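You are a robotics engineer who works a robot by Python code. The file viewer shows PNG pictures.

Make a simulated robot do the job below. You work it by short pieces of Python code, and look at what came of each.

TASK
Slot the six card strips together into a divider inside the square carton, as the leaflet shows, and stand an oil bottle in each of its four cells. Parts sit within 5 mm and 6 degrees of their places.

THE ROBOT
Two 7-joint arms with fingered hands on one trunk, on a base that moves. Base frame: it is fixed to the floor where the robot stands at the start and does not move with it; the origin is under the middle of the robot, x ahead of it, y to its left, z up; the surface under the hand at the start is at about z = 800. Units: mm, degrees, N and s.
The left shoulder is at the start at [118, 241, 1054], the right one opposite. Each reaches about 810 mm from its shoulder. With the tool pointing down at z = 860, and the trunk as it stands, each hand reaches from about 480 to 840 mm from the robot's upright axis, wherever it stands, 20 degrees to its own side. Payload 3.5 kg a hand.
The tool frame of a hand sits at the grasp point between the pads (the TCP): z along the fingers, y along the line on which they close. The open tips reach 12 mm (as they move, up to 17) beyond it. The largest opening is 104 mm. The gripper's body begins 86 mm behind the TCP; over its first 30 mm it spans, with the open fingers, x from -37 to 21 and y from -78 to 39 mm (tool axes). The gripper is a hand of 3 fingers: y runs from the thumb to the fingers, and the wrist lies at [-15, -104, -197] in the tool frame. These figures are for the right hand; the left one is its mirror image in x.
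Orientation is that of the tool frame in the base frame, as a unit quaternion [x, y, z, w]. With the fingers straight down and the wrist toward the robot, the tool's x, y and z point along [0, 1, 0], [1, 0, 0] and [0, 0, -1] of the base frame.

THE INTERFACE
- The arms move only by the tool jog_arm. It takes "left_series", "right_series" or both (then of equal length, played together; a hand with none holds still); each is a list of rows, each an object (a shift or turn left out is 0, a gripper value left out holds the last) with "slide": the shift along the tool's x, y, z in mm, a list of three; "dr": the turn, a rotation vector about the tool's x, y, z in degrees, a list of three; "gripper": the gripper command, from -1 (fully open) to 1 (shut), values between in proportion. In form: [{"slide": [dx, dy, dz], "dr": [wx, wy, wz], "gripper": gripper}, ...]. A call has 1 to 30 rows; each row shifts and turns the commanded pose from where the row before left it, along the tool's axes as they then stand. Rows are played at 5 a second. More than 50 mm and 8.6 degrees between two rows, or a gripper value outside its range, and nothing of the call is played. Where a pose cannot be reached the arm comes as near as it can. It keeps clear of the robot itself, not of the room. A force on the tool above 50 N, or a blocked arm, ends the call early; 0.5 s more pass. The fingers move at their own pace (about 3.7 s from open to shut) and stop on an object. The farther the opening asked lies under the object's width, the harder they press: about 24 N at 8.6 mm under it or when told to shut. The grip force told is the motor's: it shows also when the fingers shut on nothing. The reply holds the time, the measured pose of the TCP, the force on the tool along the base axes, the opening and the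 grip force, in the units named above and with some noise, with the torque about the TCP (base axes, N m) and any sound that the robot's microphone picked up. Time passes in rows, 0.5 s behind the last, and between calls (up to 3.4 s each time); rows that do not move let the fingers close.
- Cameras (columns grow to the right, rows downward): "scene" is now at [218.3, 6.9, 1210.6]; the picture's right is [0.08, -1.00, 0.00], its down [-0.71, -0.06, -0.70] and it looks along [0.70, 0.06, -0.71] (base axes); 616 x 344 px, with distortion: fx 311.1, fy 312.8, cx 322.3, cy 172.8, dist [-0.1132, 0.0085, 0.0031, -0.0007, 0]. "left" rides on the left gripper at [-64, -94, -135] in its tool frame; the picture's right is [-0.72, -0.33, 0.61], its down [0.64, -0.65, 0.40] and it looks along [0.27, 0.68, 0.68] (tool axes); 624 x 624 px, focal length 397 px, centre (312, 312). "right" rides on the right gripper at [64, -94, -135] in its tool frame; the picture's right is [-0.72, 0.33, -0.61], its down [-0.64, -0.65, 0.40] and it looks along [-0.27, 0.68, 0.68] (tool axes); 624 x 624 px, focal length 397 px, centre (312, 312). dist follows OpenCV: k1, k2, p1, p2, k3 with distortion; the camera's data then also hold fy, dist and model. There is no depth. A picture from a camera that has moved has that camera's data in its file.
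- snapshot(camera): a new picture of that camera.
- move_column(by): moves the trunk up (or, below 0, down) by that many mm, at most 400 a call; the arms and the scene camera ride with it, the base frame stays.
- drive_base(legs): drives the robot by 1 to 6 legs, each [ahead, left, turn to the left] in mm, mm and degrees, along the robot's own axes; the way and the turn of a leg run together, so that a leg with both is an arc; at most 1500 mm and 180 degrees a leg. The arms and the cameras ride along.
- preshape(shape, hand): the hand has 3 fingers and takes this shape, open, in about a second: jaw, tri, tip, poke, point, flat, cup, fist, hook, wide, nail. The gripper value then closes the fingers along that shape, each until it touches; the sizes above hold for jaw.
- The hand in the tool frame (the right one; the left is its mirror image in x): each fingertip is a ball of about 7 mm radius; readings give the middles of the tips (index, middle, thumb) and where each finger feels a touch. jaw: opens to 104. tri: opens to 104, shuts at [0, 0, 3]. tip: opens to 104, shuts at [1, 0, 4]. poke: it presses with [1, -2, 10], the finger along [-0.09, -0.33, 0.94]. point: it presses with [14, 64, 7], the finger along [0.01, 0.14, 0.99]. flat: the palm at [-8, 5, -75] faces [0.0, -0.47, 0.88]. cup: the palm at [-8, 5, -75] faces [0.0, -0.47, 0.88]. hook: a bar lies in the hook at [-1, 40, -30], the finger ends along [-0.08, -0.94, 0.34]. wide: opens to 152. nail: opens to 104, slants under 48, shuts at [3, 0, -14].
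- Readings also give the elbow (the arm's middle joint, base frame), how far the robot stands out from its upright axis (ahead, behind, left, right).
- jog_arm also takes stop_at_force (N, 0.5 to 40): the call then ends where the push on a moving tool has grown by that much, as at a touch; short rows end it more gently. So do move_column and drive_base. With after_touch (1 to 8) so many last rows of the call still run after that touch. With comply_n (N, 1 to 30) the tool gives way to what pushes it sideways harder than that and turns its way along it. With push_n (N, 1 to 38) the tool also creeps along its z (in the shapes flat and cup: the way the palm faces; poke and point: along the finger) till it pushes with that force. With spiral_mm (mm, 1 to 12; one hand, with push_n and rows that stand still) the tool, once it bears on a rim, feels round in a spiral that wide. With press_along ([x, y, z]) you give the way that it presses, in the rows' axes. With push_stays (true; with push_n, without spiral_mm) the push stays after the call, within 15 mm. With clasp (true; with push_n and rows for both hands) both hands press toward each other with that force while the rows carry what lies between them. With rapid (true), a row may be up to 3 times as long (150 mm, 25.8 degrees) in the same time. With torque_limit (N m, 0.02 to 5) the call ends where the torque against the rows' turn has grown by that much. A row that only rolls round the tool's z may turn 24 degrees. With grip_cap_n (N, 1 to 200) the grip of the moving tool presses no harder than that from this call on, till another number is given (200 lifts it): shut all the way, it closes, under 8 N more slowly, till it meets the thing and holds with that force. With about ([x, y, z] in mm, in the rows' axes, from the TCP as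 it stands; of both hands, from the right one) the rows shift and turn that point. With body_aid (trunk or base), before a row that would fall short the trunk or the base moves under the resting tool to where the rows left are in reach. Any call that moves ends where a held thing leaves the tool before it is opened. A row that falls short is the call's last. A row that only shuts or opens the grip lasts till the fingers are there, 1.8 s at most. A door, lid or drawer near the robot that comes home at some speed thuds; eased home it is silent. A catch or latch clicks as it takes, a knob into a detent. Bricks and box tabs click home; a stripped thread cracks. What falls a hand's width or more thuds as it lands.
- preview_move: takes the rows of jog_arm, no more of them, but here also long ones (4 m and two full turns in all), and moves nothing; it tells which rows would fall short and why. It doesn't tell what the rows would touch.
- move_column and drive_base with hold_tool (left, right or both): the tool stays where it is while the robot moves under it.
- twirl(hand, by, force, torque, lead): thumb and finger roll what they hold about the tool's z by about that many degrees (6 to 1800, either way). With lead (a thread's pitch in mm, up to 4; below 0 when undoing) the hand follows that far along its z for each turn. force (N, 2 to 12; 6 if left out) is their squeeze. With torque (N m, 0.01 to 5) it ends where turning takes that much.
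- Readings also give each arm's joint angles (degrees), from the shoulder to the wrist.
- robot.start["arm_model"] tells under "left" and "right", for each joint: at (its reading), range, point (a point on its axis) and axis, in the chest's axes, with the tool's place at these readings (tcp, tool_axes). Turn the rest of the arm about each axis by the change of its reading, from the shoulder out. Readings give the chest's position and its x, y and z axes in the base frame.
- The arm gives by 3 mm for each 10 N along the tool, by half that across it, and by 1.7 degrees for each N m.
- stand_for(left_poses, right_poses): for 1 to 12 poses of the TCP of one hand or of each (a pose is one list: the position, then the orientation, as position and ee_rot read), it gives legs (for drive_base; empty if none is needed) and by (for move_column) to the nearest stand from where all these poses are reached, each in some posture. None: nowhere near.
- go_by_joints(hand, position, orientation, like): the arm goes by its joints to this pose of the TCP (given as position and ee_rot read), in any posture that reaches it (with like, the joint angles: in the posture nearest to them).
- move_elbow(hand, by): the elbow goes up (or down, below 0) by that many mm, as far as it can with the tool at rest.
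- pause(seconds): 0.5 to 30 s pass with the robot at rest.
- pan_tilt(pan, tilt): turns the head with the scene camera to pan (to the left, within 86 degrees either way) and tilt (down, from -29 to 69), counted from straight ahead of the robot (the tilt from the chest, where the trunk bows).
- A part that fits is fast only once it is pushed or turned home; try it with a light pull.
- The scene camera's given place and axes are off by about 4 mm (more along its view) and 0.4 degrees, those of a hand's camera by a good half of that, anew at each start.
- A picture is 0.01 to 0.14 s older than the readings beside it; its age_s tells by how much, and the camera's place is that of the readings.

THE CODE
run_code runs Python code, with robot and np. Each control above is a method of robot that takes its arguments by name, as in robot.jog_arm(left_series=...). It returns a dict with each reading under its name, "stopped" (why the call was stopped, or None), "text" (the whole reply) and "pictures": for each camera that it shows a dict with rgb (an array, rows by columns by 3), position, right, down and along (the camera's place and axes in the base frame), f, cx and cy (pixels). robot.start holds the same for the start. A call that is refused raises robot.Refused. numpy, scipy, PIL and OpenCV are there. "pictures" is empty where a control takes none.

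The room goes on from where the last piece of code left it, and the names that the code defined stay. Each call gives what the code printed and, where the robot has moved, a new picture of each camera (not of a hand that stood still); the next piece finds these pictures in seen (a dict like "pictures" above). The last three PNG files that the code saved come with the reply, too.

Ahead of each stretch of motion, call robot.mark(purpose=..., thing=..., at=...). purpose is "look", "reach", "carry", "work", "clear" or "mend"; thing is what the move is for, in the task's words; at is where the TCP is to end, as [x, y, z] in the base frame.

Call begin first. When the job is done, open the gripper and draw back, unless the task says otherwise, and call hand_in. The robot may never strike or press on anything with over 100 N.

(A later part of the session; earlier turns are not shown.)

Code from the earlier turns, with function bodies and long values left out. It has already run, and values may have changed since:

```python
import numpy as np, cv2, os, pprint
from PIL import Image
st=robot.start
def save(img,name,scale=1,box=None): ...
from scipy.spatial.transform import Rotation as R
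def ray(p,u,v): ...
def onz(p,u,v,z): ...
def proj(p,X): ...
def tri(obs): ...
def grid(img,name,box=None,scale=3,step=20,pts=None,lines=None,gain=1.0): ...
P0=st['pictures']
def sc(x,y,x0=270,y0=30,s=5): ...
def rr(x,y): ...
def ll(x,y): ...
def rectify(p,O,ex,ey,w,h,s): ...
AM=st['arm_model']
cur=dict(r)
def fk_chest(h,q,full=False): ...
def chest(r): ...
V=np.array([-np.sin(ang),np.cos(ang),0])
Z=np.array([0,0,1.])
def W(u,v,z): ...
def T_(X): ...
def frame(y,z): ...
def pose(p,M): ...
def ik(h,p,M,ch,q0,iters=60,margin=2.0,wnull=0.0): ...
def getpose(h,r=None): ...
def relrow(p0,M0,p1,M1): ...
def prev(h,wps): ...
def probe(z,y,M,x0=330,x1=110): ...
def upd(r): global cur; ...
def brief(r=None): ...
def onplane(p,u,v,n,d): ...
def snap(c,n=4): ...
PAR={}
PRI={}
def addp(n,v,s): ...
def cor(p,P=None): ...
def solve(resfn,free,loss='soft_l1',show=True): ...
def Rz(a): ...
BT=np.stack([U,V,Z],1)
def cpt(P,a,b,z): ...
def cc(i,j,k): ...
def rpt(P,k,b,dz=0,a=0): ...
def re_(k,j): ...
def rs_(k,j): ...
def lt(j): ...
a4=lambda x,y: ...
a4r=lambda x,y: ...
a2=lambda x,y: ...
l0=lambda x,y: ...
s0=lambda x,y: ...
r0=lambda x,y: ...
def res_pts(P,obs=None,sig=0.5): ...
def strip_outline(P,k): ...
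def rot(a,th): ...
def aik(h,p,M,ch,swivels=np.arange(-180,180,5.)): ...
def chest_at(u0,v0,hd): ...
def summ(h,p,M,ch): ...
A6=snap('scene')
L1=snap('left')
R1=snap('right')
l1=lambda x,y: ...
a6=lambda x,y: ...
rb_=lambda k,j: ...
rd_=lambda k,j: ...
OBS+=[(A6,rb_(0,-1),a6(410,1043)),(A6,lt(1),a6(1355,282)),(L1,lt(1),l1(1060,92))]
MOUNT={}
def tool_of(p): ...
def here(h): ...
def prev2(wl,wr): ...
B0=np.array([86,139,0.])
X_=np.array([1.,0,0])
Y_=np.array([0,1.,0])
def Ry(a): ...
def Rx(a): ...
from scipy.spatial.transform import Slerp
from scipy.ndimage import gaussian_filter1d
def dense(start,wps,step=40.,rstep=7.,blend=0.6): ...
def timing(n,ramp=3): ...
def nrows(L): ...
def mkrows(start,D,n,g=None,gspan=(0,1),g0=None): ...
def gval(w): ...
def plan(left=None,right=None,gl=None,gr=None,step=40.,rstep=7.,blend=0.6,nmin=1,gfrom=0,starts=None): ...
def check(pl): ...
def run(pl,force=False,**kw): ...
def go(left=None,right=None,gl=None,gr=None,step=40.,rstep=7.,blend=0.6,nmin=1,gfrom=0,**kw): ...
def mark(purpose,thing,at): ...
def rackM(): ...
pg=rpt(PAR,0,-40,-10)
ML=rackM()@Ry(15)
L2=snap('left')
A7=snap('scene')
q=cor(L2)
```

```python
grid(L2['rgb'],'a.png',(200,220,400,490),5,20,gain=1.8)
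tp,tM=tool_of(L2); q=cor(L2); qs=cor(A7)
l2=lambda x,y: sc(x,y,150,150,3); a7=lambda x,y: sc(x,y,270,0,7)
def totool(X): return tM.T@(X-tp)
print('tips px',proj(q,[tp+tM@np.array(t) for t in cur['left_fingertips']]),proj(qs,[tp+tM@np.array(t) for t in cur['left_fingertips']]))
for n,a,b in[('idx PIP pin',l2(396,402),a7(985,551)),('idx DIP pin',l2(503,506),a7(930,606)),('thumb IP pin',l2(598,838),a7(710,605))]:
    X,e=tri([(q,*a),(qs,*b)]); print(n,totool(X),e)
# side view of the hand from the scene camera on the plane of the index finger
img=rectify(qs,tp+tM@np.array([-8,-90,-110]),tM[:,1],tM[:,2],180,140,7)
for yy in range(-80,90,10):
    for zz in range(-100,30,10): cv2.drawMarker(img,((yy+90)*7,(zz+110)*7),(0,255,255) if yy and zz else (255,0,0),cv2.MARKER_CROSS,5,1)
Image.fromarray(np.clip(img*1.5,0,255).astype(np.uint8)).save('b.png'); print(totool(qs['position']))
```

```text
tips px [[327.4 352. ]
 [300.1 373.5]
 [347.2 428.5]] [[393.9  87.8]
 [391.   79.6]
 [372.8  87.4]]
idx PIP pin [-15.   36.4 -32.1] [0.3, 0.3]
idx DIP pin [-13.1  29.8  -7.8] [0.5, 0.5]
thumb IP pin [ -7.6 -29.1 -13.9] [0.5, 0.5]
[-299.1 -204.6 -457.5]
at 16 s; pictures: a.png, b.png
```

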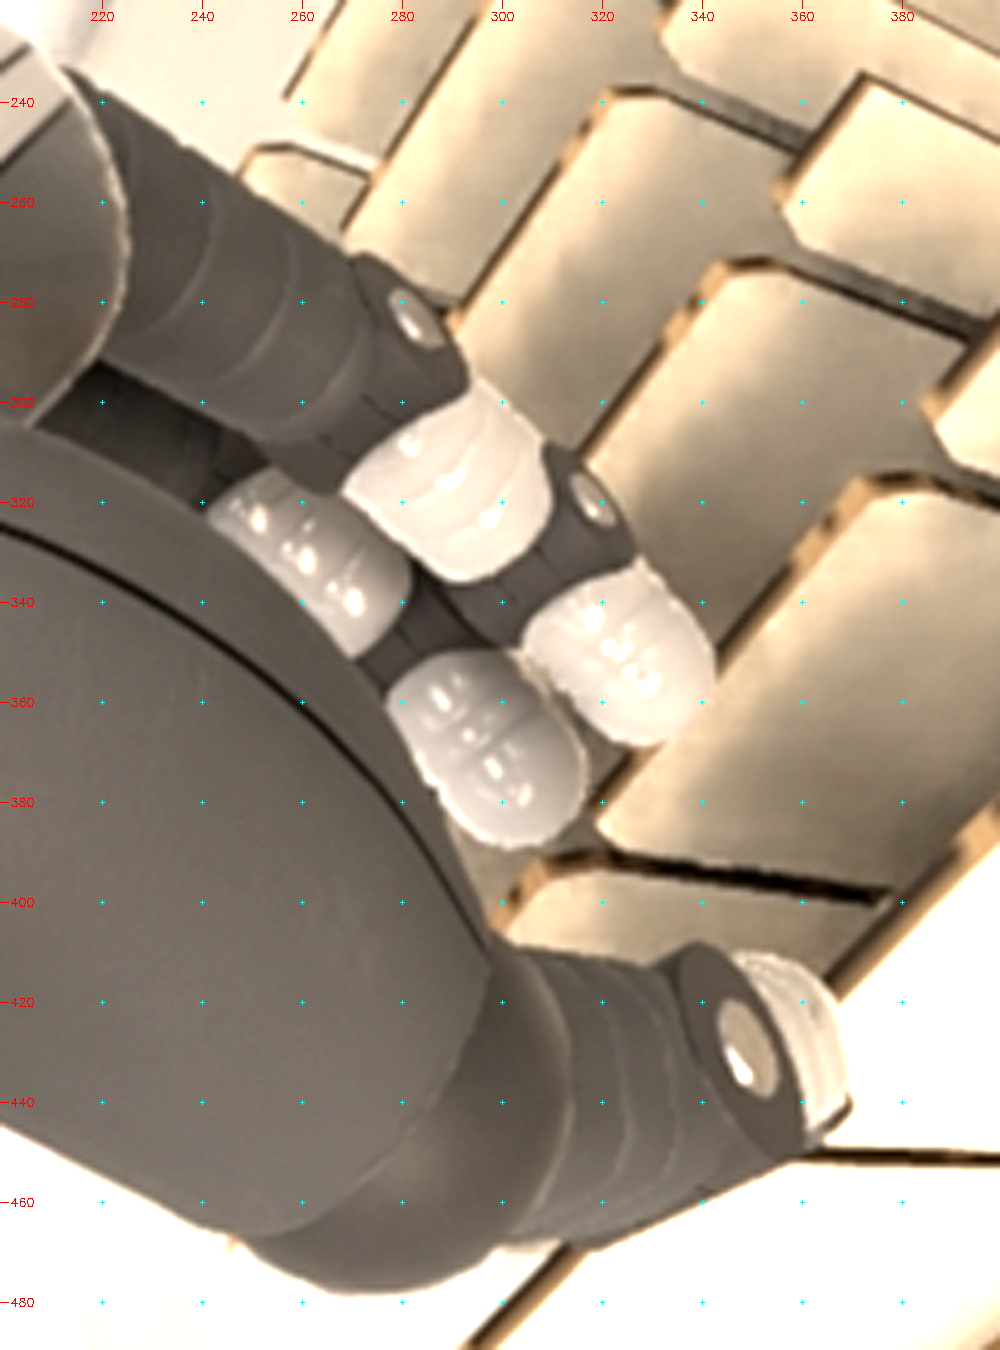

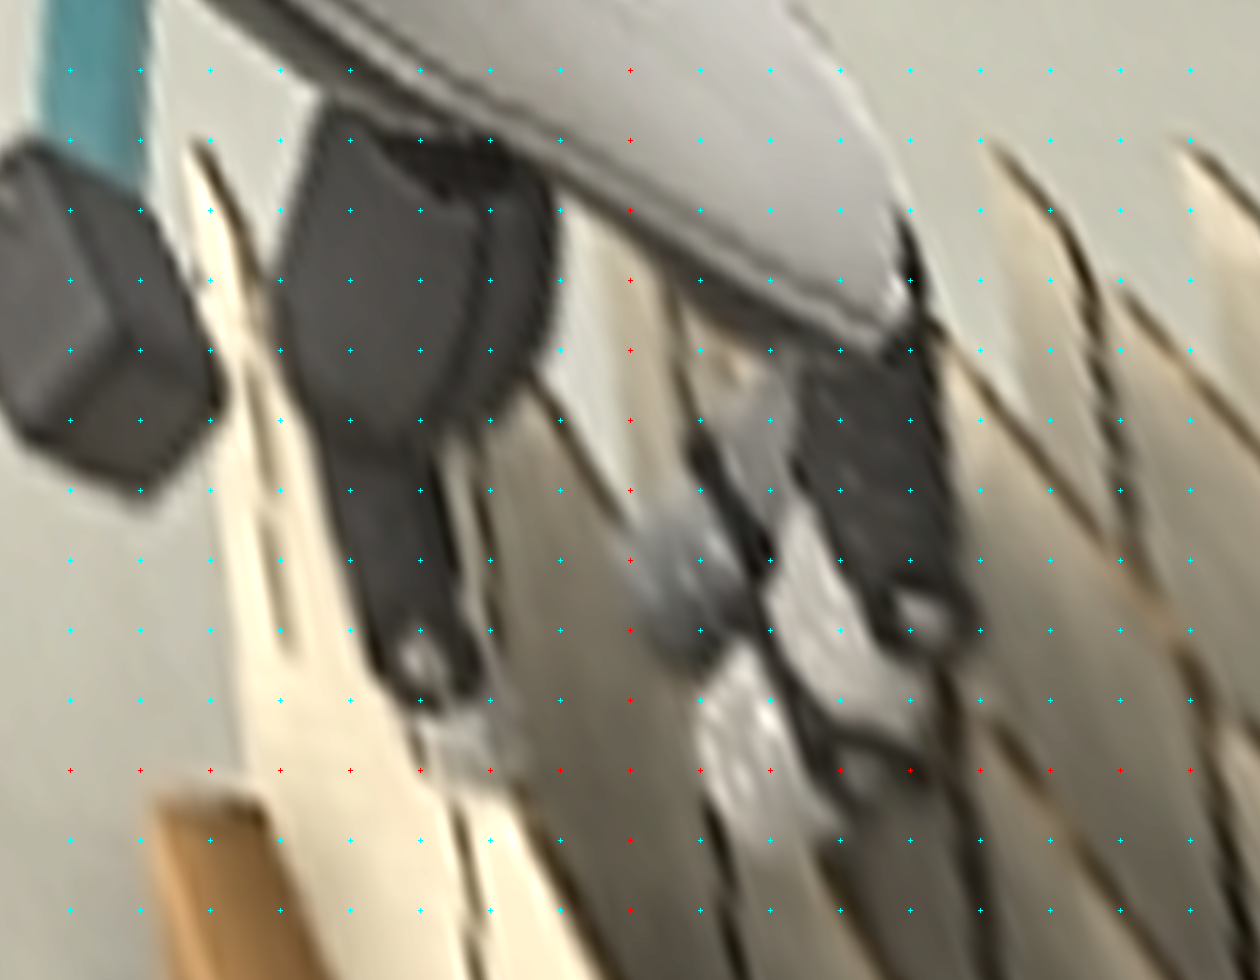

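```python
from scipy.ndimage import map_coordinates
for n,v,s_ in[('sT',3,1),('sw',3.6,1),('sm',13,3),('sc',5,2)]: addp(n,v,s_)
def outline2d(P):
    L,H,p,D,w,m,c=P['sL'],P['sH'],P['sp'],P['sD'],P['sw'],P['sm'],P['sc']
    o=[(-L/2,0)]
    for x in(-p,0,p): o+=[(x-m/2,0),(x-w/2,c),(x-w/2,D),(x+w/2,D),(x+w/2,c),(x+m/2,0)]
    return np.array(o+[(L/2,0),(L/2,H),(-L/2,H)])
def strip3d(P,O,M,side):
    o=outline2d(P); return O+np.c_[o[:,0],np.full(len(o),side*P['sT']/2),o[:,1]]@M.T
def chan(p,w=(0.3,0.4,0.3)):
    a=p.get('rgbf',p['rgb']).astype(np.float32)/255; return (a**2.2)@np.array(w,np.float32)
def measure(g,a,b,pol,rng=4,mask=None,sp=2.,end=2.5,minc=0.08):
    # edge points between pixels a,b ; pol=+1: brighter on the side of the normal n=(-dy,dx)
    d=b-a;Ln=np.linalg.norm(d)
    if Ln<2*end+1 or Ln>3000: return np.zeros((0,2))
    d=d/Ln;n=np.array([-d[1],d[0]]);ts=np.arange(end,Ln-end+1e-6,sp); C=a+ts[:,None]*d
    ok=(C[:,0]>4)&(C[:,1]>4)&(C[:,0]<g.shape[1]-5)&(C[:,1]<g.shape[0]-5);C=C[ok]
    if mask is not None and len(C): C=C[~mask[C[:,1].round().astype(int),C[:,0].round().astype(int)]]
    if not len(C): return np.zeros((0,2))
    s=np.arange(-rng-2.5,rng+2.51,0.25); prof=0
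    for k in(-1,0,1):
        Q=C[:,None,:]+k*d+s[None,:,None]*n; prof=prof+map_coordinates(g,[Q[...,1],Q[...,0]],order=1,mode='nearest')/3
    gr=gaussian_filter1d(prof,2,axis=1,order=1)*4; gr=np.abs(gr) if pol==0 else gr*pol
    out=[]
    for c,gg,pp in zip(C,gr,prof):
        i=10+np.argmax(gg[10:-10])
        if gg[i]<minc*pp[i] or gg[i]<gg[i-1] or gg[i]<gg[i+1]: continue
        w=np.clip(gg[i-5:i+6]-0.5*gg[i],0,None); out.append(c+n*(w@s[i-5:i+6])/w.sum())
    return np.array(out).reshape(-1,2)
def undist(p,px):
    if len(px)==0: return px
    if p.get('dist') is not None:
        K=np.array([[p['f'],0,p['cx']],[0,p['fy'],p['cy']],[0,0,1.]])
        return cv2.undistortPointsIter(px.reshape(-1,1,2).astype(float),K,np.array(p['dist'],float),None,None,(3,50,1e-9))[:,0]
    return (px-[p['cx'],p['cy']])/p['f']
class EG:
    "edge group: vertices fn(P)->Nx3, measured points tied to vertex pairs"
    def __init__(s,p,fn,pairs,g=None,rng=4,mask=None,sig=0.35,**kw):
        s.p=p;s.fn=fn;s.sig=sig; q=cor(p); X=fn(PAR); g=chan(p) if g is None else g; I=[];J=[];Px=[]
        for e in pairs:
            i,j,pol=e[:3]; f0,f1=e[3] if len(e)>3 else (0,1)
            ns=4 if p.get('dist') is not None and np.linalg.norm(np.diff(proj(q,X[[i,j]]),axis=0))>60 else 1
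            fs=np.linspace(f0,f1,ns+1)
            for k in range(ns):
                uv=proj(q,[X[i]+(X[j]-X[i])*fs[k],X[i]+(X[j]-X[i])*fs[k+1]])
                m=measure(g,uv[0],uv[1],pol,rng,mask,**kw); I+=[i]*len(m);J+=[j]*len(m);Px.append(m)
        s.I=np.array(I,int);s.J=np.array(J,int);s.px=np.vstack(Px);s.n=np.c_[undist(p,s.px),np.ones(len(s.px))]
    def res(s,P):
        q=cor(s.p,P); X=(s.fn(P)-q['position'])@np.stack([q['right'],q['down'],q['along']],1)
        l=np.cross(X[s.I],X[s.J]); return (l*s.n).sum(1)/np.linalg.norm(l[:,:2],axis=1)*s.p['f']/s.sig
    def prune(s,th=0.9):
        k=np.abs(s.res(PAR))*s.sig<th; s.I,s.J,s.px,s.n=s.I[k],s.J[k],s.px[k],s.n[k]; return s
def strip_eg(p,posefn,rng=4,mask=None,skip=(),back=False,anypol=False,**kw):
    O,M=posefn(PAR); q=cor(p); cl=M.T@(q['position']-O); side=np.sign(cl[1])
    fn=lambda P:np.vstack([strip3d(P,*posefn(P),side),strip3d(P,*posefn(P),-side)])
    o=outline2d(PAR);N=len(o); uv=proj(q,fn(PAR)[:N]); area=np.sign(np.sum(uv[:,0]*np.roll(uv[:,1],-1)-uv[:,1]*np.roll(uv[:,0],-1)))
    pairs=[]
    for i in range(N):
        if i in skip: continue
        j=(i+1)%N; d=o[j]-o[i]; nout=np.array([d[1],-d[0]]); vis=nout@(cl[[0,2]]-o[i])>0
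        pairs.append((i,j,0 if (anypol and not vis) else area))
        if back and vis and i in(0,6,12,18,19,20,21): pairs.append((i+N,j+N,-area))
    return EG(p,fn,pairs,rng=rng,mask=mask,**kw)
def polymask(polys,dil=3,shape=(624,624)):
    m=np.zeros(shape,np.uint8)
    for pl in polys: cv2.fillPoly(m,[np.array(pl).round().astype(np.int32)],1)
    return cv2.dilate(m,np.ones((2*dil+1,2*dil+1),np.uint8))>0
def rackpose(k): return lambda P:(rpt(P,k,0),frame(BT@Rz(P['ra'])@X_,-Z))
hand=[(0,200),(205,215),(290,275),(345,345),(340,365),(310,395),(305,405),(360,405),(372,430),(368,450),(300,475),(265,482),(150,420),(0,620)]
q=cor(L2); rackpoly=[l2(650,1098),l2(1152,678),l2(1197,683),l2(1300,780),l2(690,1190)]
for it in range(3):
    E=[];polys=[hand,rackpoly]
    for k in range(6):
        E.append(strip_eg(L2,rackpose(k),rng=3 if it==0 else 1.5,mask=polymask(polys),skip=(20,) if k else (),back=True))
        polys=polys+[proj(q,strip3d(PAR,*rackpose(k)(PAR),sd)[[0,19,20,21]]) for sd in(1,-1)]
    s=solve(lambda P:np.concatenate([res_pts(P)]+[e.res(P)*0.6 for e in E]),list(PAR),show=it==2); q=cor(L2)
EL2=[e.prune() for e in E]
grid(L2['rgb'],'a.png',(240,140,590,550),4,0,pts=np.vstack([e.px for e in E]),lines=[proj(q,strip3d(PAR,*rackpose(0)(PAR),-1))])
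print([ (len(e.px),round(float(np.std(e.res(PAR))*e.sig),2)) for e in E])
```

```text
rms 0.58 scene_t0=-0.54(1.01) scene_r0=-0.52(0.09) scene_t1=1.41(0.87) scene_r1=-0.20(0.08) scene_t2=0.85(0.61) scene_r2=0.13(0.04) left_t0=-0.85(0.66) left_r0=0.07(0.07) left_t1=-0.86(0.56) left_r1=-0.03(0.03) left_t2=-2.95(1.17) left_r2=-0.05(0.05) right_t0=-0.63(1.20) right_r0=0.05(0.13) right_t1=-0.21(1.15) right_r1=-0.03(0.14) right_t2=1.57(1.71) right_r2=-0.01(0.14) cu=761.41(2.59) cv=19.64(0.66) ca=0.20(0.15) cW=186.60(0.96) zt=800.42(2.00) cH=122.72(0.77) ru=329.12(0.75) rv=700.80(0.59) ra=-1.13(0.09) rp=39.99(0.09) sL=176.95(0.39) rz=922.28(1.02) sp=64.86(0.15) lu=416.22(0.87) lv=330.64(0.55) la=-0.38(0.14) lz=1065.37(0.91) lW=421.24(0.85) sH=110.84(0.57) sD=55.74(0.40) sT=3.91(0.04) sw=4.53(0.05) sm=11.00(0.55) sc=5.84(0.55)
[(442, 0.12), (272, 0.17), (207, 0.26), (192, 0.33), (185, 0.37), (181, 0.4)]
at 16 s; pictures: a.png
```

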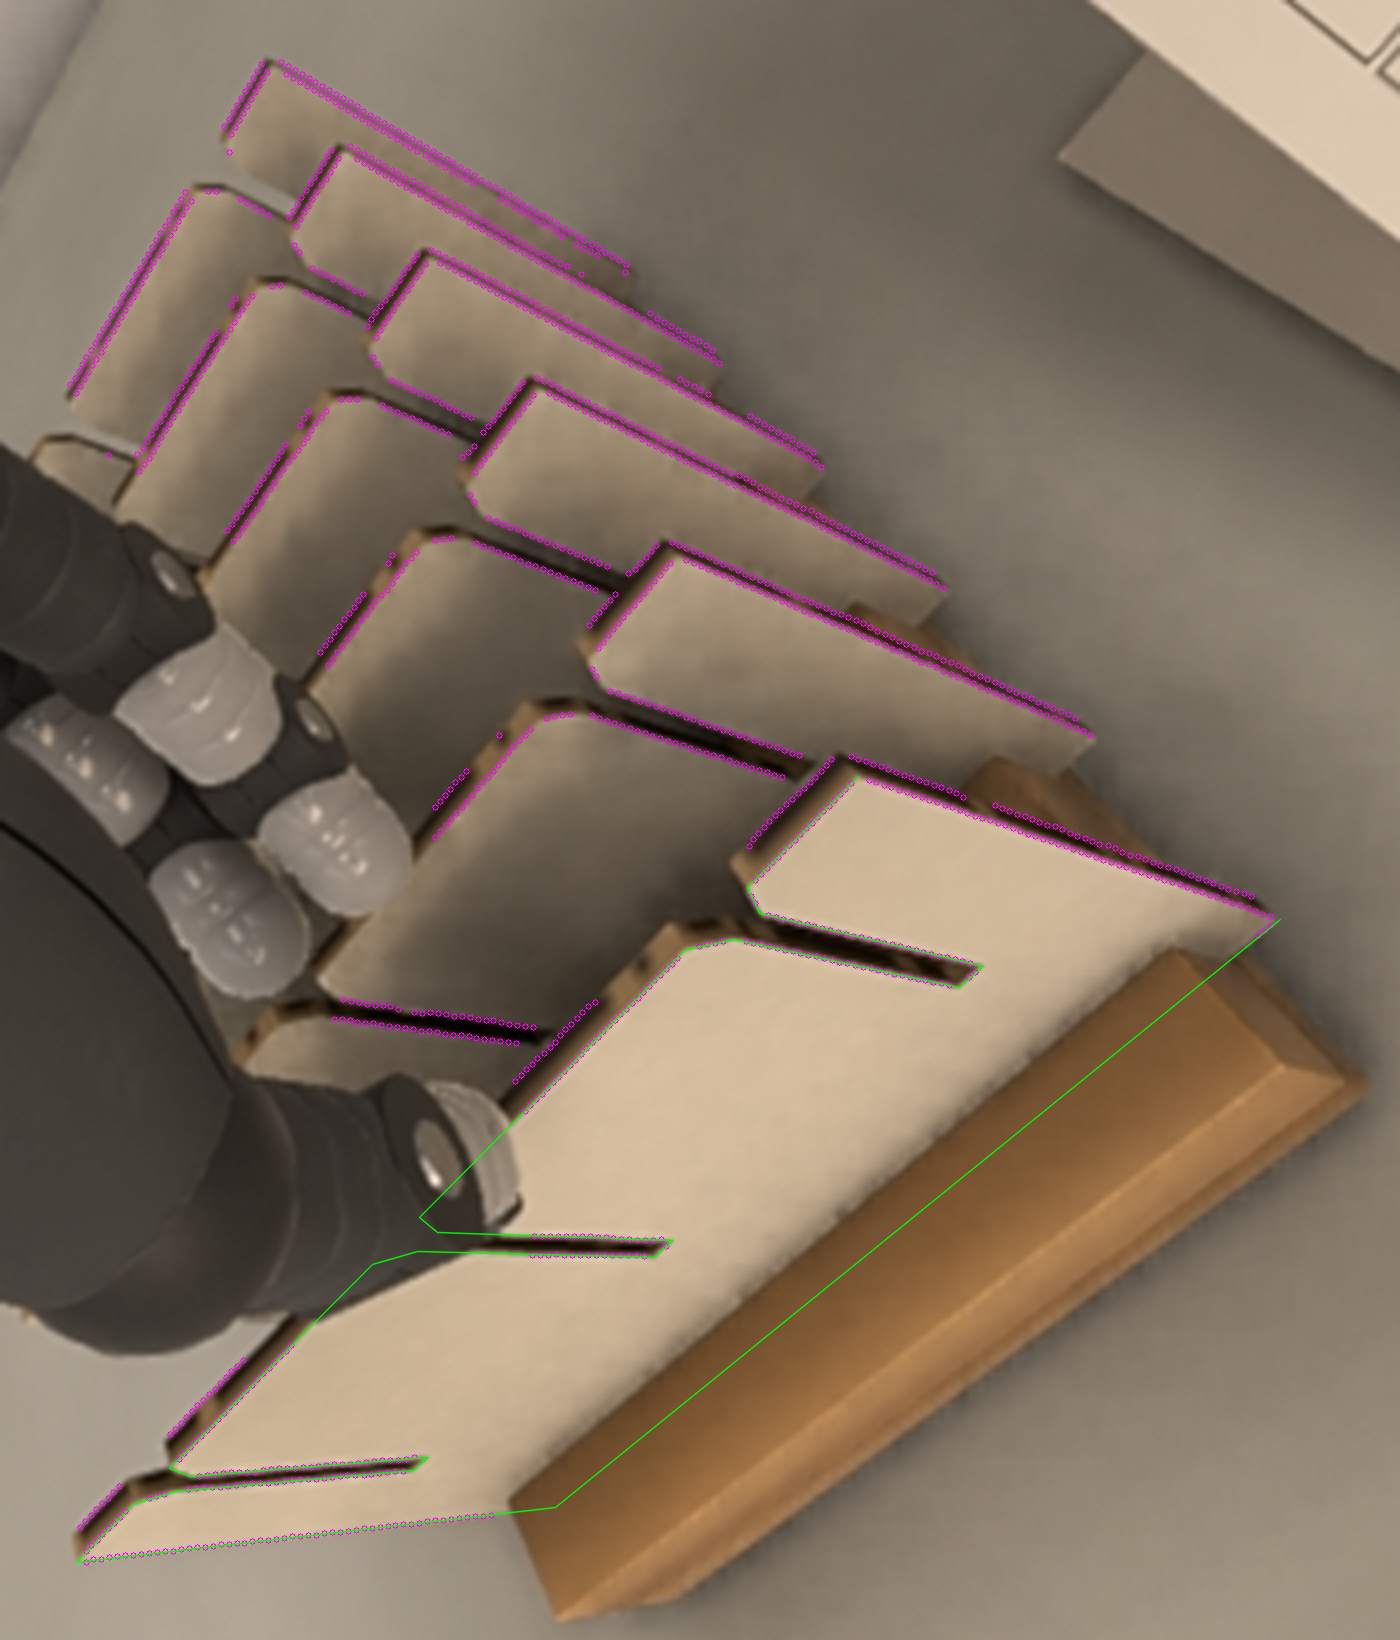

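```python
def chan(p,w=(0.3,0.4,0.3)):
    a=p.get('rgbf',p['rgb']).astype(np.float32)/255; return a@np.array(w,np.float32)
for it in range(2):
    E=[];polys=[hand,rackpoly]; q=cor(L2)
    for k in range(6):
        E.append(strip_eg(L2,rackpose(k),rng=1.5,mask=polymask(polys),skip=(20,) if k else (14,16),back=(k==0)))
        polys=polys+[proj(q,strip3d(PAR,*rackpose(k)(PAR),sd)[[0,19,20,21]]) for sd in(1,-1)]
    s=solve(lambda P:np.concatenate([res_pts(P)]+[e.res(P)*0.6 for e in E]),list(PAR),show=it==1)
EL2=[e.prune() for e in E]
print([ (len(e.px),round(float(np.std(e.res(PAR))*e.sig),2)) for e in E])
O,M=rackpose(0)(PAR); q=cor(L2)
img=rectify(q,O+M@[-95,-PAR['sT']/2,-10],M[:,0],M[:,2],60,75,16)
for xx in range(0,60,5):
    for zz in range(0,75,5): cv2.drawMarker(img,(xx*16,zz*16),(0,255,255),cv2.MARKER_CROSS,5,1)
Image.fromarray(img).save('a.png')
img=rectify(q,O+M@[-95,-10,0],M[:,0],M[:,1],60,20,20)
for xx in range(0,60,5):
    for zz in range(0,20,1): cv2.drawMarker(img,(xx*20,zz*20),(0,255,255),cv2.MARKER_CROSS,5,1)
Image.fromarray(img).save('b.png')
tp,tM=tool_of(L2); print('strip0 in tool',tM.T@(O-tp))
```

```text
rms 0.51 scene_t0=-0.03(1.03) scene_r0=-0.49(0.09) scene_t1=1.21(0.87) scene_r1=-0.21(0.08) scene_t2=0.67(0.63) scene_r2=0.14(0.04) left_t0=-1.53(0.68) left_r0=0.12(0.07) left_t1=-1.02(0.59) left_r1=-0.00(0.04) left_t2=-2.73(1.19) left_r2=-0.09(0.06) right_t0=-0.11(1.16) right_r0=0.04(0.13) right_t1=-0.28(1.16) right_r1=0.01(0.13) right_t2=1.64(1.72) right_r2=-0.00(0.14) cu=762.34(2.58) cv=19.24(0.67) ca=0.19(0.15) cW=186.86(0.96) zt=800.36(1.99) cH=122.84(0.76) ru=329.66(0.76) rv=700.94(0.60) ra=-1.05(0.09) rp=40.05(0.09) sL=177.00(0.40) rz=922.68(1.05) sp=64.87(0.15) lu=416.75(0.88) lv=330.64(0.56) la=-0.41(0.14) lz=1065.65(0.94) lW=421.97(0.86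) sH=111.27(0.55) sD=55.90(0.43) sT=3.56(0.05) sw=4.15(0.06) sm=11.13(0.60) sc=5.87(0.51)
[(369, 0.22), (196, 0.21), (127, 0.25), (115, 0.22), (109, 0.16), (86, 0.14)]
strip0 in tool [28.7 -0.8 42.1]
at 16 s; pictures: a.png, b.png
```

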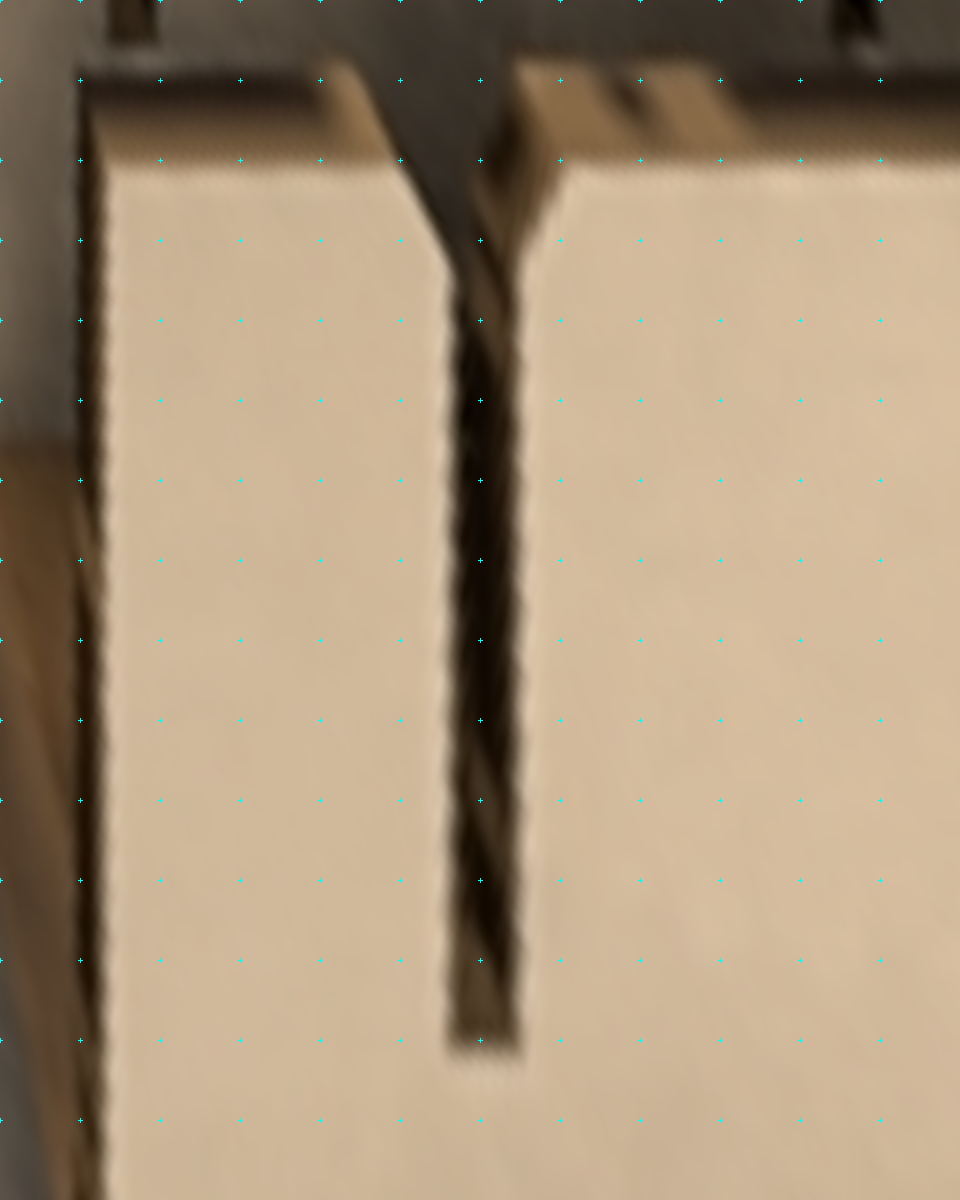

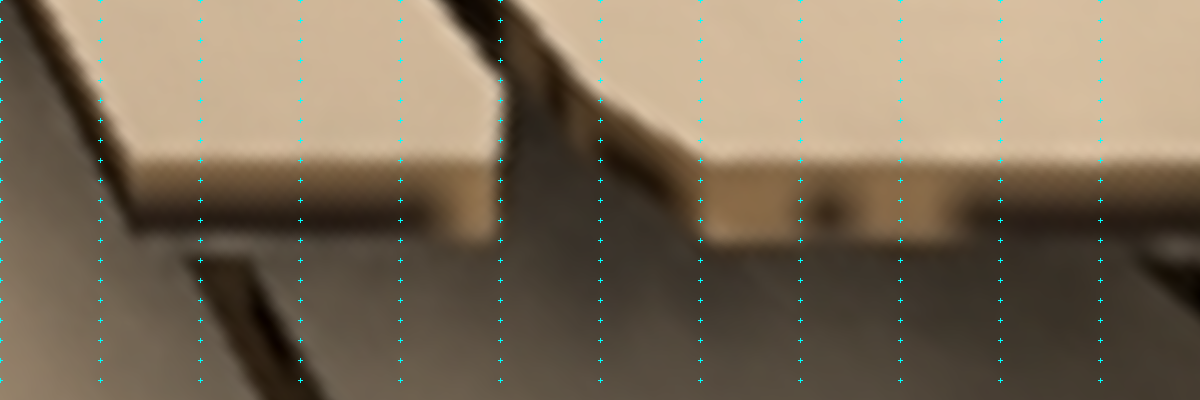

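```python
PAR['sT']=3.9;PAR['sm']=10.8
pg=rpt(PAR,0,-40,-9); ML=rackM()@Ry(15)
mark('reach','card strip',pg)
go(left=[(pg,ML)],gl=gval(15),step=10,stop_at_force=5); brief()
L3=snap('left'); tp,tM=tool_of(L3); print(T_(tp),T_(pg))
def addpose(n,O,M,st_=10,sr=10):
    POSE0[n]=(np.array(O,float),np.array(M,float))
    for i in range(3): addp(f'{n}_t{i}',0,st_); addp(f'{n}_r{i}',0,sr)
POSE0={}
def pnames(n): return [f'{n}_{a}{i}' for a in'tr' for i in range(3)]
def pfn(n):
    def f(P):
        O,M=POSE0[n]; return O+M@np.array([P[f'{n}_t{i}'] for i in range(3)]),M@cv2.Rodrigues(np.radians([P[f'{n}_r{i}'] for i in range(3)]))[0]
    return f
def fitstrip(ps,O,M,masks,skip=(),rngs=(5,2,1.5),name='tmp',show=None,anypol=False,extra=None):
    if not isinstance(ps,list): ps=[ps];masks=[masks]
    addpose(name,O,M)
    for rg in rngs:
        E=[strip_eg(p,pfn(name),rng=rg,mask=m,skip=skip,anypol=anypol) for p,m in zip(ps,masks)]
        f=lambda P:np.concatenate([e.res(P) for e in E]+([extra(*pfn(name)(P))] if extra else []))
        solve(f,pnames(name),loss='cauchy',show=False)
    [e.prune(0.7) for e in E]; solve(f,pnames(name),show=True); O,M=pfn(name)(PAR)
    print('n',[len(e.px) for e in E])
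    if show:
      for p,e,fnm in zip(ps,E,show if isinstance(show,list) else [show]):
        q=cor(p); side=np.sign((q['position']-O)@M[:,1]); uv=proj(q,strip3d(PAR,O,M,side)); lo=np.maximum(uv.min(0)-40,0).astype(int);hi=np.minimum(uv.max(0)+40,p['rgb'].shape[1::-1]).astype(int)
        grid(p['rgb'],fnm,(*lo,*hi),max(2,int(1100/max(hi-lo))),0,pts=e.px[::2],lines=[np.vstack([uv,uv[:1]])],gain=1.2)
    return O,M
handL=[(0,200),(205,215),(290,275),(348,350),(345,372),(312,400),(360,395),(372,430),(368,450),(300,475),(265,482),(150,420),(0,620)]
O,M=rackpose(0)(PAR); q=cor(L3)
rk=proj(q,[O+M@np.array(x) for x in[(-80,-2,88),(80,-2,88),(80,-25,125),(-80,-25,125),(-80,-2,125)]])
O1,M1=fitstrip(L3,O,M,polymask([handL,rk]),skip=(20,),show='a.png')
print('strip in tool',tM.T@(O1-tp),R.from_matrix(tM.T@M1).as_rotvec(degrees=True),'vs model',M.T@(O1-O))
```

```text
t 18.7 stopped None chest [139.8, 139.1, 1180.6] base [82.3, 140.3, 0.2]
left uvz [327.2 660.8 915. ] F [0.3, -1.1, -0.4] w 15.5 gf 0.0 q [79.5, 83.5, -84.3, 127.6, 48.6, -53.9, 30.4] elbow [ -39.2  706.9 1160.5] tips [[-6.0, 13.9, 3.8], [11.4, 13.7, 3.8], [0.8, -15.3, 1.5]]
right uvz [ 596.6  171.3 1075.3] F [0.5, 0.6, 0.1] w 103.8 gf 0.0 q [87.9, 43.3, -57.5, 112.9, 58.2, -98.6, 57.3] elbow [ 471.7 -126.5 1151.8] tips [[5.7, 57.3, 3.0], [-10.7, 58.9, 4.4], [0.3, -58.4, 2.4]]
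left joints allow a turn about the tool's z of [210.0, -130.0]
[328.  659.6 916.3] [328.9 661.  913.7]
rms 0.41 tmp_t0=-1.25(0.08) tmp_t1=-0.03(0.07) tmp_t2=-1.13(0.10) tmp_r0=-0.01(0.08) tmp_r1=-0.11(0.05) tmp_r2=0.26(0.04)
n [308]
strip in tool [40.7  1.   3.1] [ -0.2 -15.    0.3] vs model [-1.2 -0.  -1.1]
at 19 s; pictures: scene, left, a.png
```

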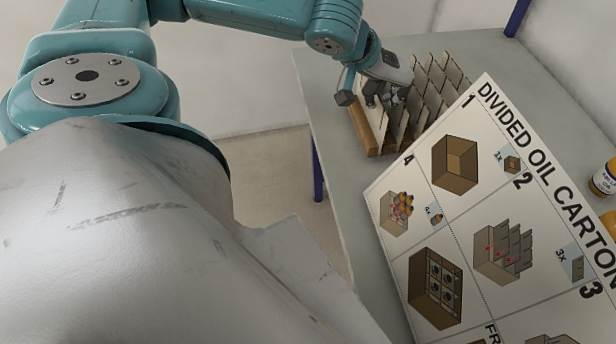

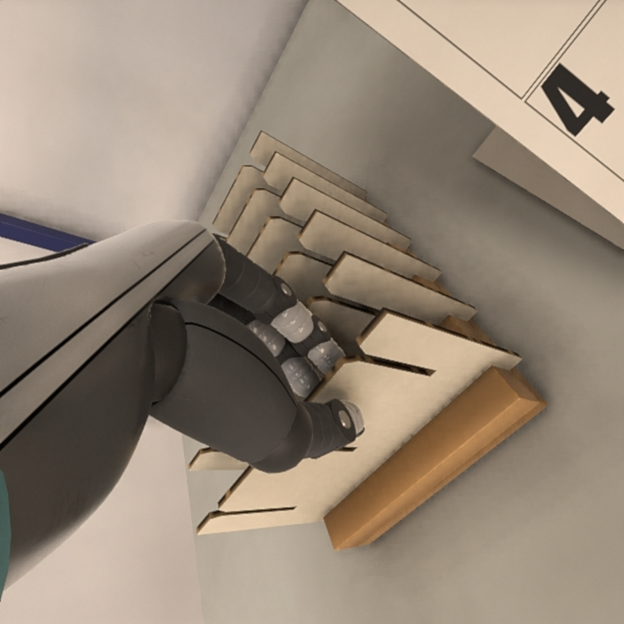

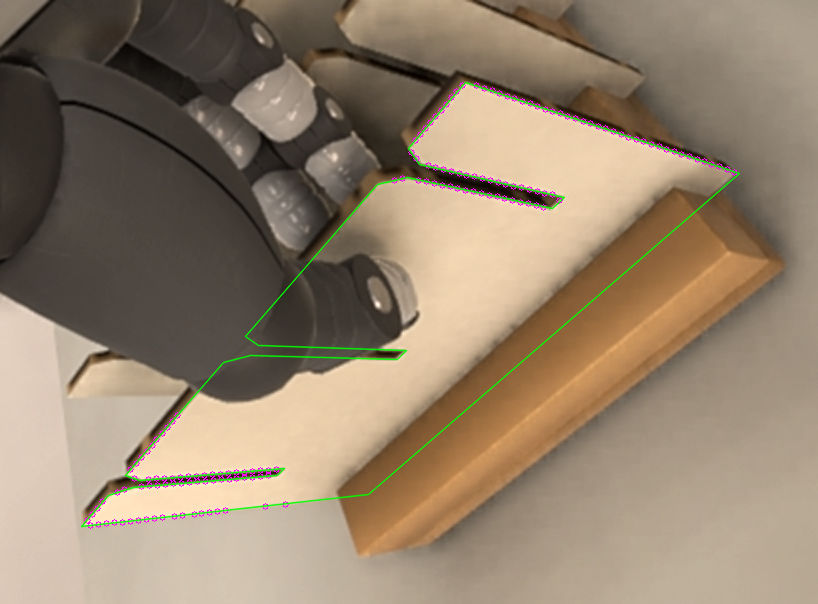

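```python
upd(robot.jog_arm(left_series=[{'slide':[-0.4,1.2,1.5],'gripper':1},{'gripper':1},{},{}],grip_cap_n=10)); brief()
L4=snap('left'); tp,tM=tool_of(L4)
O2,M2=fitstrip(L4,O1,M1,polymask([handL,rk]),skip=(20,),show='a.png')
print('strip in tool',tM.T@(O2-tp),R.from_matrix(tM.T@M2).as_rotvec(degrees=True))
GL=(tM.T@(O2-tp),tM.T@M2)
if cur['left_grasp_force']>3:
    mark('carry','card strip',B0+[480,0,1200])
    go(left=[(tp+Z*45,tM)],step=10,stop_at_force=6); brief()
    L5=snap('left'); tp,tM=tool_of(L5)
    O3,M3=fitstrip(L5,tp+tM@GL[0],tM@GL[1],polymask([handL]),rngs=(10,4,2,1.5),show='b.png')
    GL=(tM.T@(O3-tp),tM.T@M3); print('strip in tool',GL[0],R.from_matrix(GL[1]).as_euler('YXZ',degrees=True))
```

```text
t 20.0 stopped None chest [139.8, 139.1, 1180.6] base [82.3, 140.3, 0.2]
left uvz [328.5 660.1 914.7] F [0.7, 0.1, -0.1] w 2.3 gf 9.6 q [79.4, 83.1, -84.3, 127.1, 48.5, -53.8, 30.4] elbow [ -35.4  710.7 1160.1] tips [[-5.7, 5.7, 4.5], [10.7, 7.4, 3.0], [-0.1, -8.1, 2.6]]
right uvz [ 596.6  171.3 1075.3] F [0.5, -0.9, -0.4] w 103.8 gf 0.0 q [87.9, 43.3, -57.5, 112.9, 58.2, -98.6, 57.3] elbow [ 471.7 -126.5 1151.8] tips [[5.7, 57.3, 3.0], [-10.7, 58.9, 4.4], [0.3, -58.4, 2.4]]
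left_mean force [-0.15, 0.13, 0.29]
left_touch [[-5.7, 0.9, 4.4], [11.2, 1.5, 3.5], [-0.2, -2.7, 1.7]]
right_mean force [-0.24, 0.11, 0.2]
left joints allow a turn about the tool's z of [210.0, -130.0]
rms 0.39 tmp_t0=0.07(0.08) tmp_t1=-0.70(0.07) tmp_t2=0.40(0.10) tmp_r0=0.43(0.07) tmp_r1=0.03(0.04) tmp_r2=0.66(0.04)
n [320]
strip in tool [40.7 -0.2  1.1] [  0.1 -15.    1.1]
t 22.5 stopped None chest [139.8, 139.1, 1180.6] base [82.3, 140.3, 0.2]
left uvz [328.6 661.2 959.3] F [-0.4, 0.7, -0.7] w 1.8 gf 10.3 q [83.7, 84.2, -79.5, 128.6, 57.2, -59.5, 25.8] elbow [ -44.5  707.5 1167.2] tips [[-7.0, 4.6, 3.5], [11.4, 7.0, 2.7], [-0.1, -8.1, 2.6]]
right uvz [ 596.6  171.3 1075.3] F [-0.1, 0.9, 0.3] w 103.8 gf 0.1 q [87.9, 43.3, -57.5, 112.9, 58.2, -98.6, 57.3] elbow [ 471.7 -126.5 1151.8] tips [[5.7, 57.3, 3.0], [-10.7, 58.9, 4.4], [0.3, -58.4, 2.4]]
left_touch [[-6.4, 0.6, 3.9], [10.6, 0.6, 4.1], [0.3, -4.5, 3.0]]
left joints allow a turn about the tool's z of [200.0, -130.0]
rms 0.49 tmp_t0=-0.14(0.05) tmp_t1=1.27(0.05) tmp_t2=-0.35(0.08) tmp_r0=3.75(0.02) tmp_r1=1.13(0.02) tmp_r2=0.97(0.02)
n [458]
strip in tool [40.7  1.   0.8] [-13.7   4.    2.1]
at 22 s; pictures: scene, left, a.png, b.png
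```

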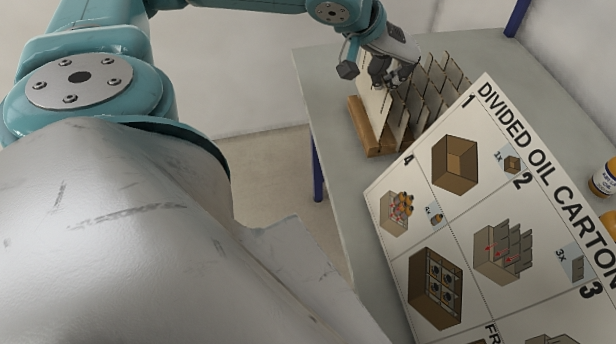

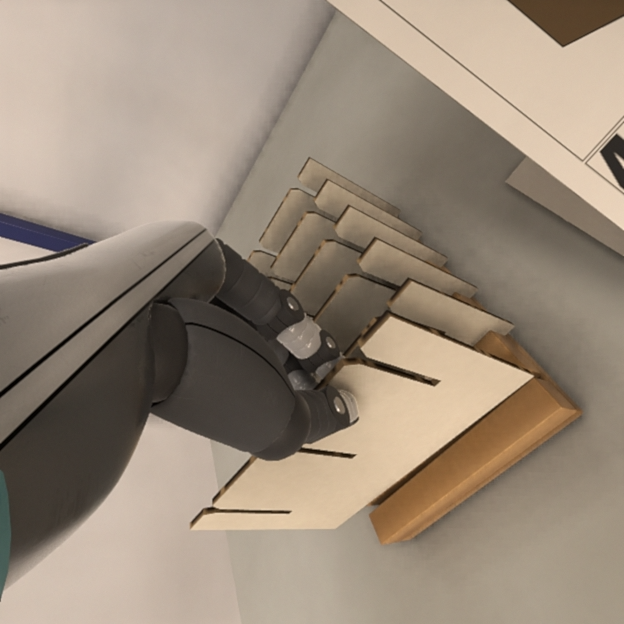

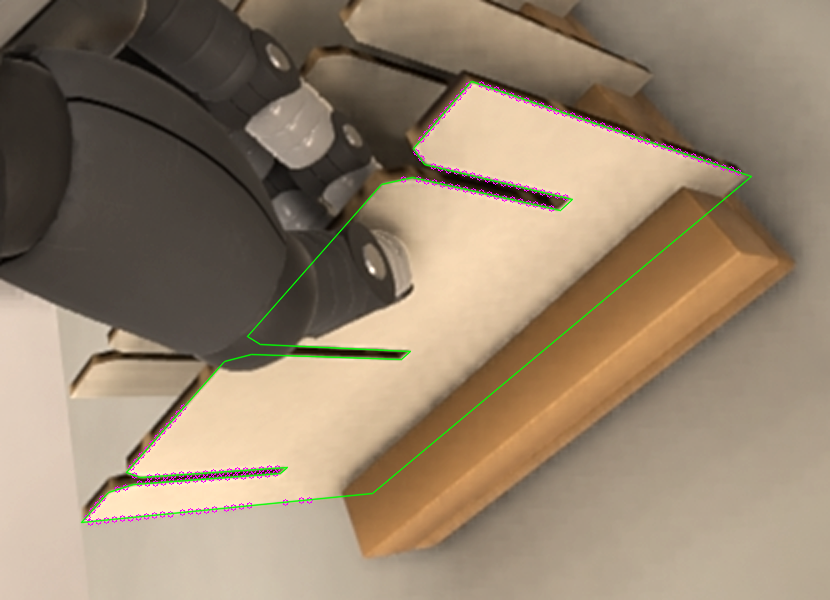

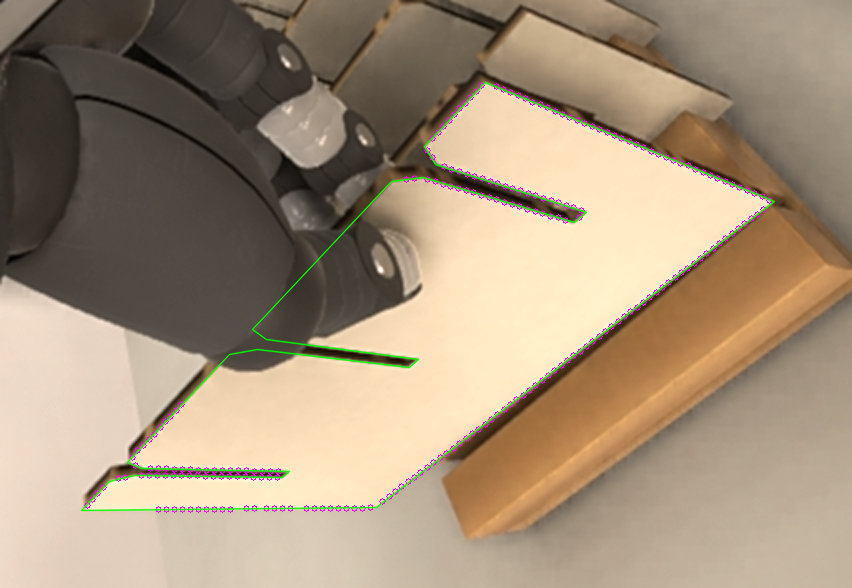

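```python
grid(L5['rgb'],'a.png',(260,280,380,440),8,10,gain=1.8)
A8=snap('scene'); grid(A8['rgb'],'b.png',(340,40,440,140),10,10,gain=1.5)
addpose('s5',O3,M3); E5=strip_eg(L5,pfn('s5'),rng=1.5,mask=polymask([handL])).prune(0.7)
PRI['sp']=(65,0.02);PAR['sp']=65; PAR['sT']=3.9
s=solve(E5.res,pnames('s5')+['sL','sH','sD','sw','sm','sc'])
```

```text
rms 0.45 s5_t0=0.30(0.10) s5_t1=0.24(0.09) s5_t2=0.28(0.11) s5_r0=0.11(0.07) s5_r1=-0.05(0.05) s5_r2=0.03(0.04) sL=177.49(0.09) sH=111.03(0.36) sD=55.56(0.27) sw=4.19(0.04) sm=10.61(0.42) sc=6.18(0.43)
at 22 s; pictures: a.png, b.png
```

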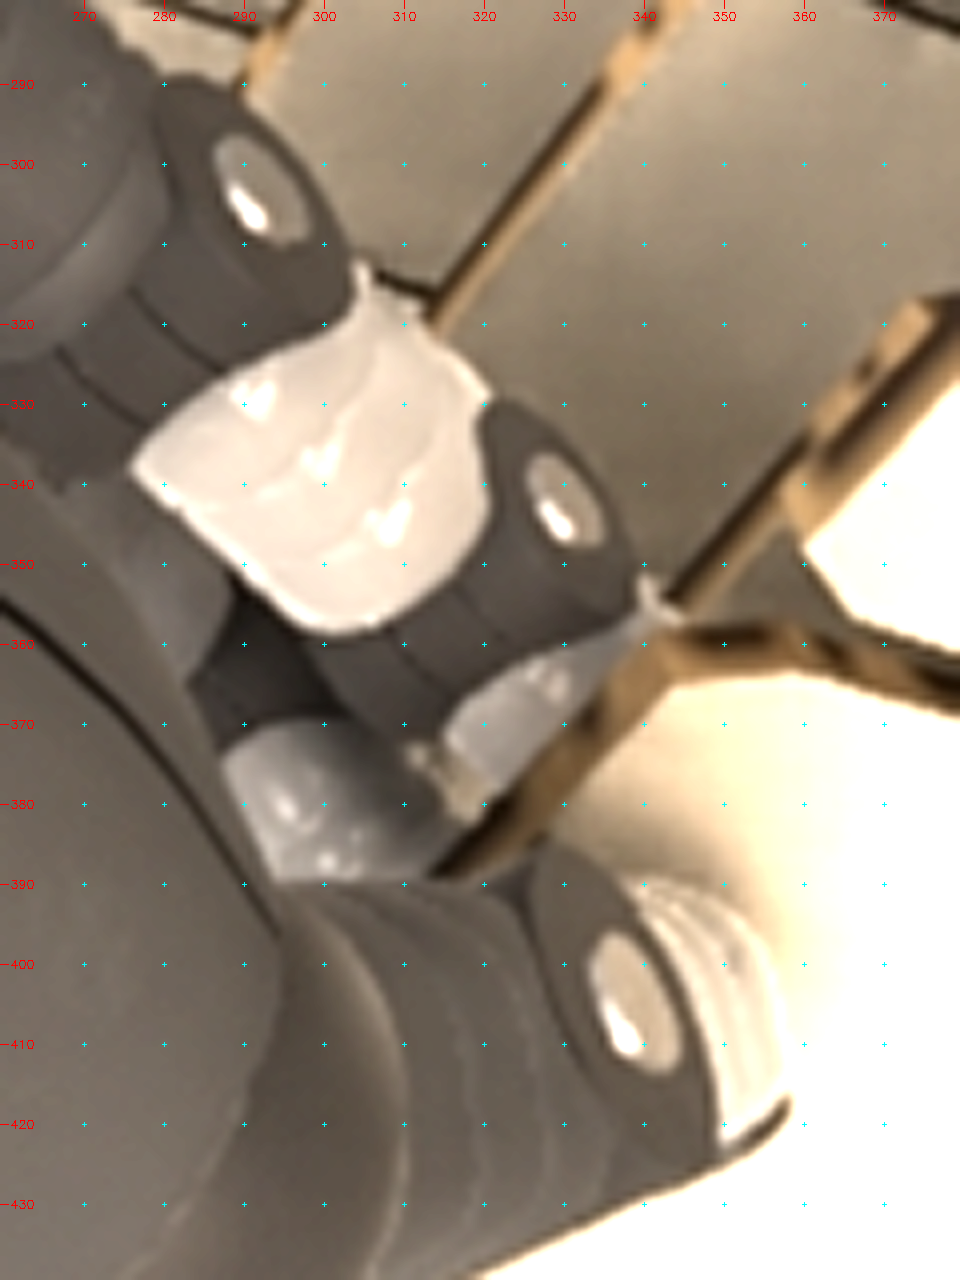

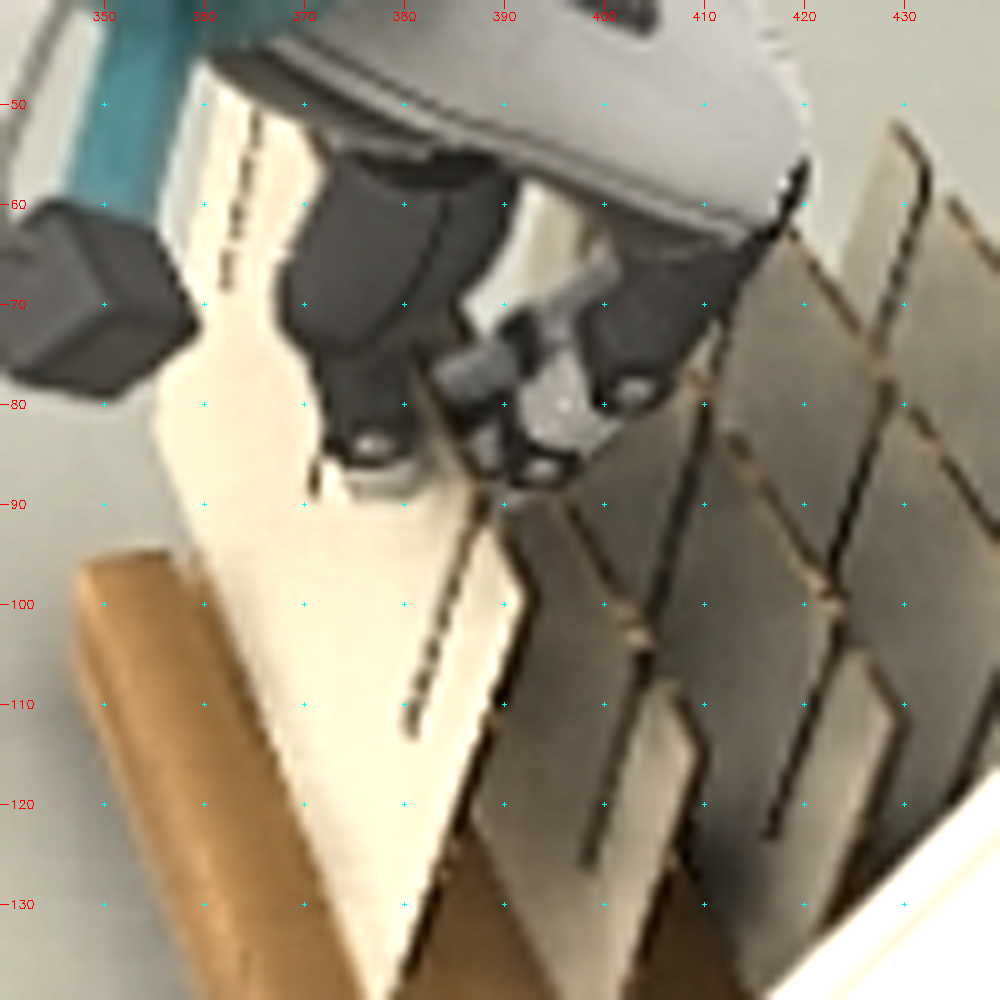

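```python
O3,M3=pfn('s5')(PAR); tp,tM=tool_of(L5); GL=(tM.T@(O3-tp),tM.T@M3); q=cor(L5); qs=cor(A8)
l5=lambda x,y: sc(x,y,260,280,8); a8=lambda x,y: sc(x,y,340,40,10)
for n,a,b,xp in[('idx PIP',l5(262,189),a8(634,391),-15),('idx DIP',l5(565,500),a8(544,467),-13.1),('thumb IP',l5(636,1003),a8(373,444),-7.6)]:
    X,e=tri([(q,*a),(qs,*b)]); X2=onplane(q,*a,tM[:,0],tp@tM[:,0]+xp); print(n,totool(X),e,totool(X2),'strip',M3.T@(X2-O3))
for n,ps,xp in[('DIP rim',[(495,398),(480,440),(490,520),(560,440),(620,530),(636,590),(600,620)],-12.8),('IP rim',[(545,835),(530,890),(590,1090),(718,1160),(700,1020),(620,890)],-7.4)]:
    print(n,[totool(onplane(q,*l5(*a),tM[:,0],tp@tM[:,0]+xp))[1:] for a in ps])
print(M3.T@(tp-O3))
```

```text
idx PIP [-18.2  20.8 -35.2] [0.6, 0.6] [-15.   27.7 -29.6] strip [-60.6  27.4 -18.4]
idx DIP [-16.   11.9 -12. ] [0.3, 0.3] [-13.1  17.9  -5.2] strip [-53.3  19.    5.5]
thumb IP [ -9.8 -18.9 -17. ] [0.5, 0.5] [ -7.6 -16.  -13.1] strip [-51.1 -15.6  -1. ]
DIP rim [array([25.7, -7.1]), array([ 19.5, -12. ]), array([ 11.3, -15.7]), array([25.5, -0.6]), array([18.9,  1.4]), array([13. , -0.8]), array([ 7.5, -7.9])]
IP rim [array([ -5.8, -14.2]), array([-10.8, -18.5]), array([-23.2, -21.2]), array([-24.5, -11.6]), array([-14.9,  -6.4]), array([-7.4, -8.6])]
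[-40.    0.8   8.7]
at 22 s; pictures: none, as the robot has not moved
```

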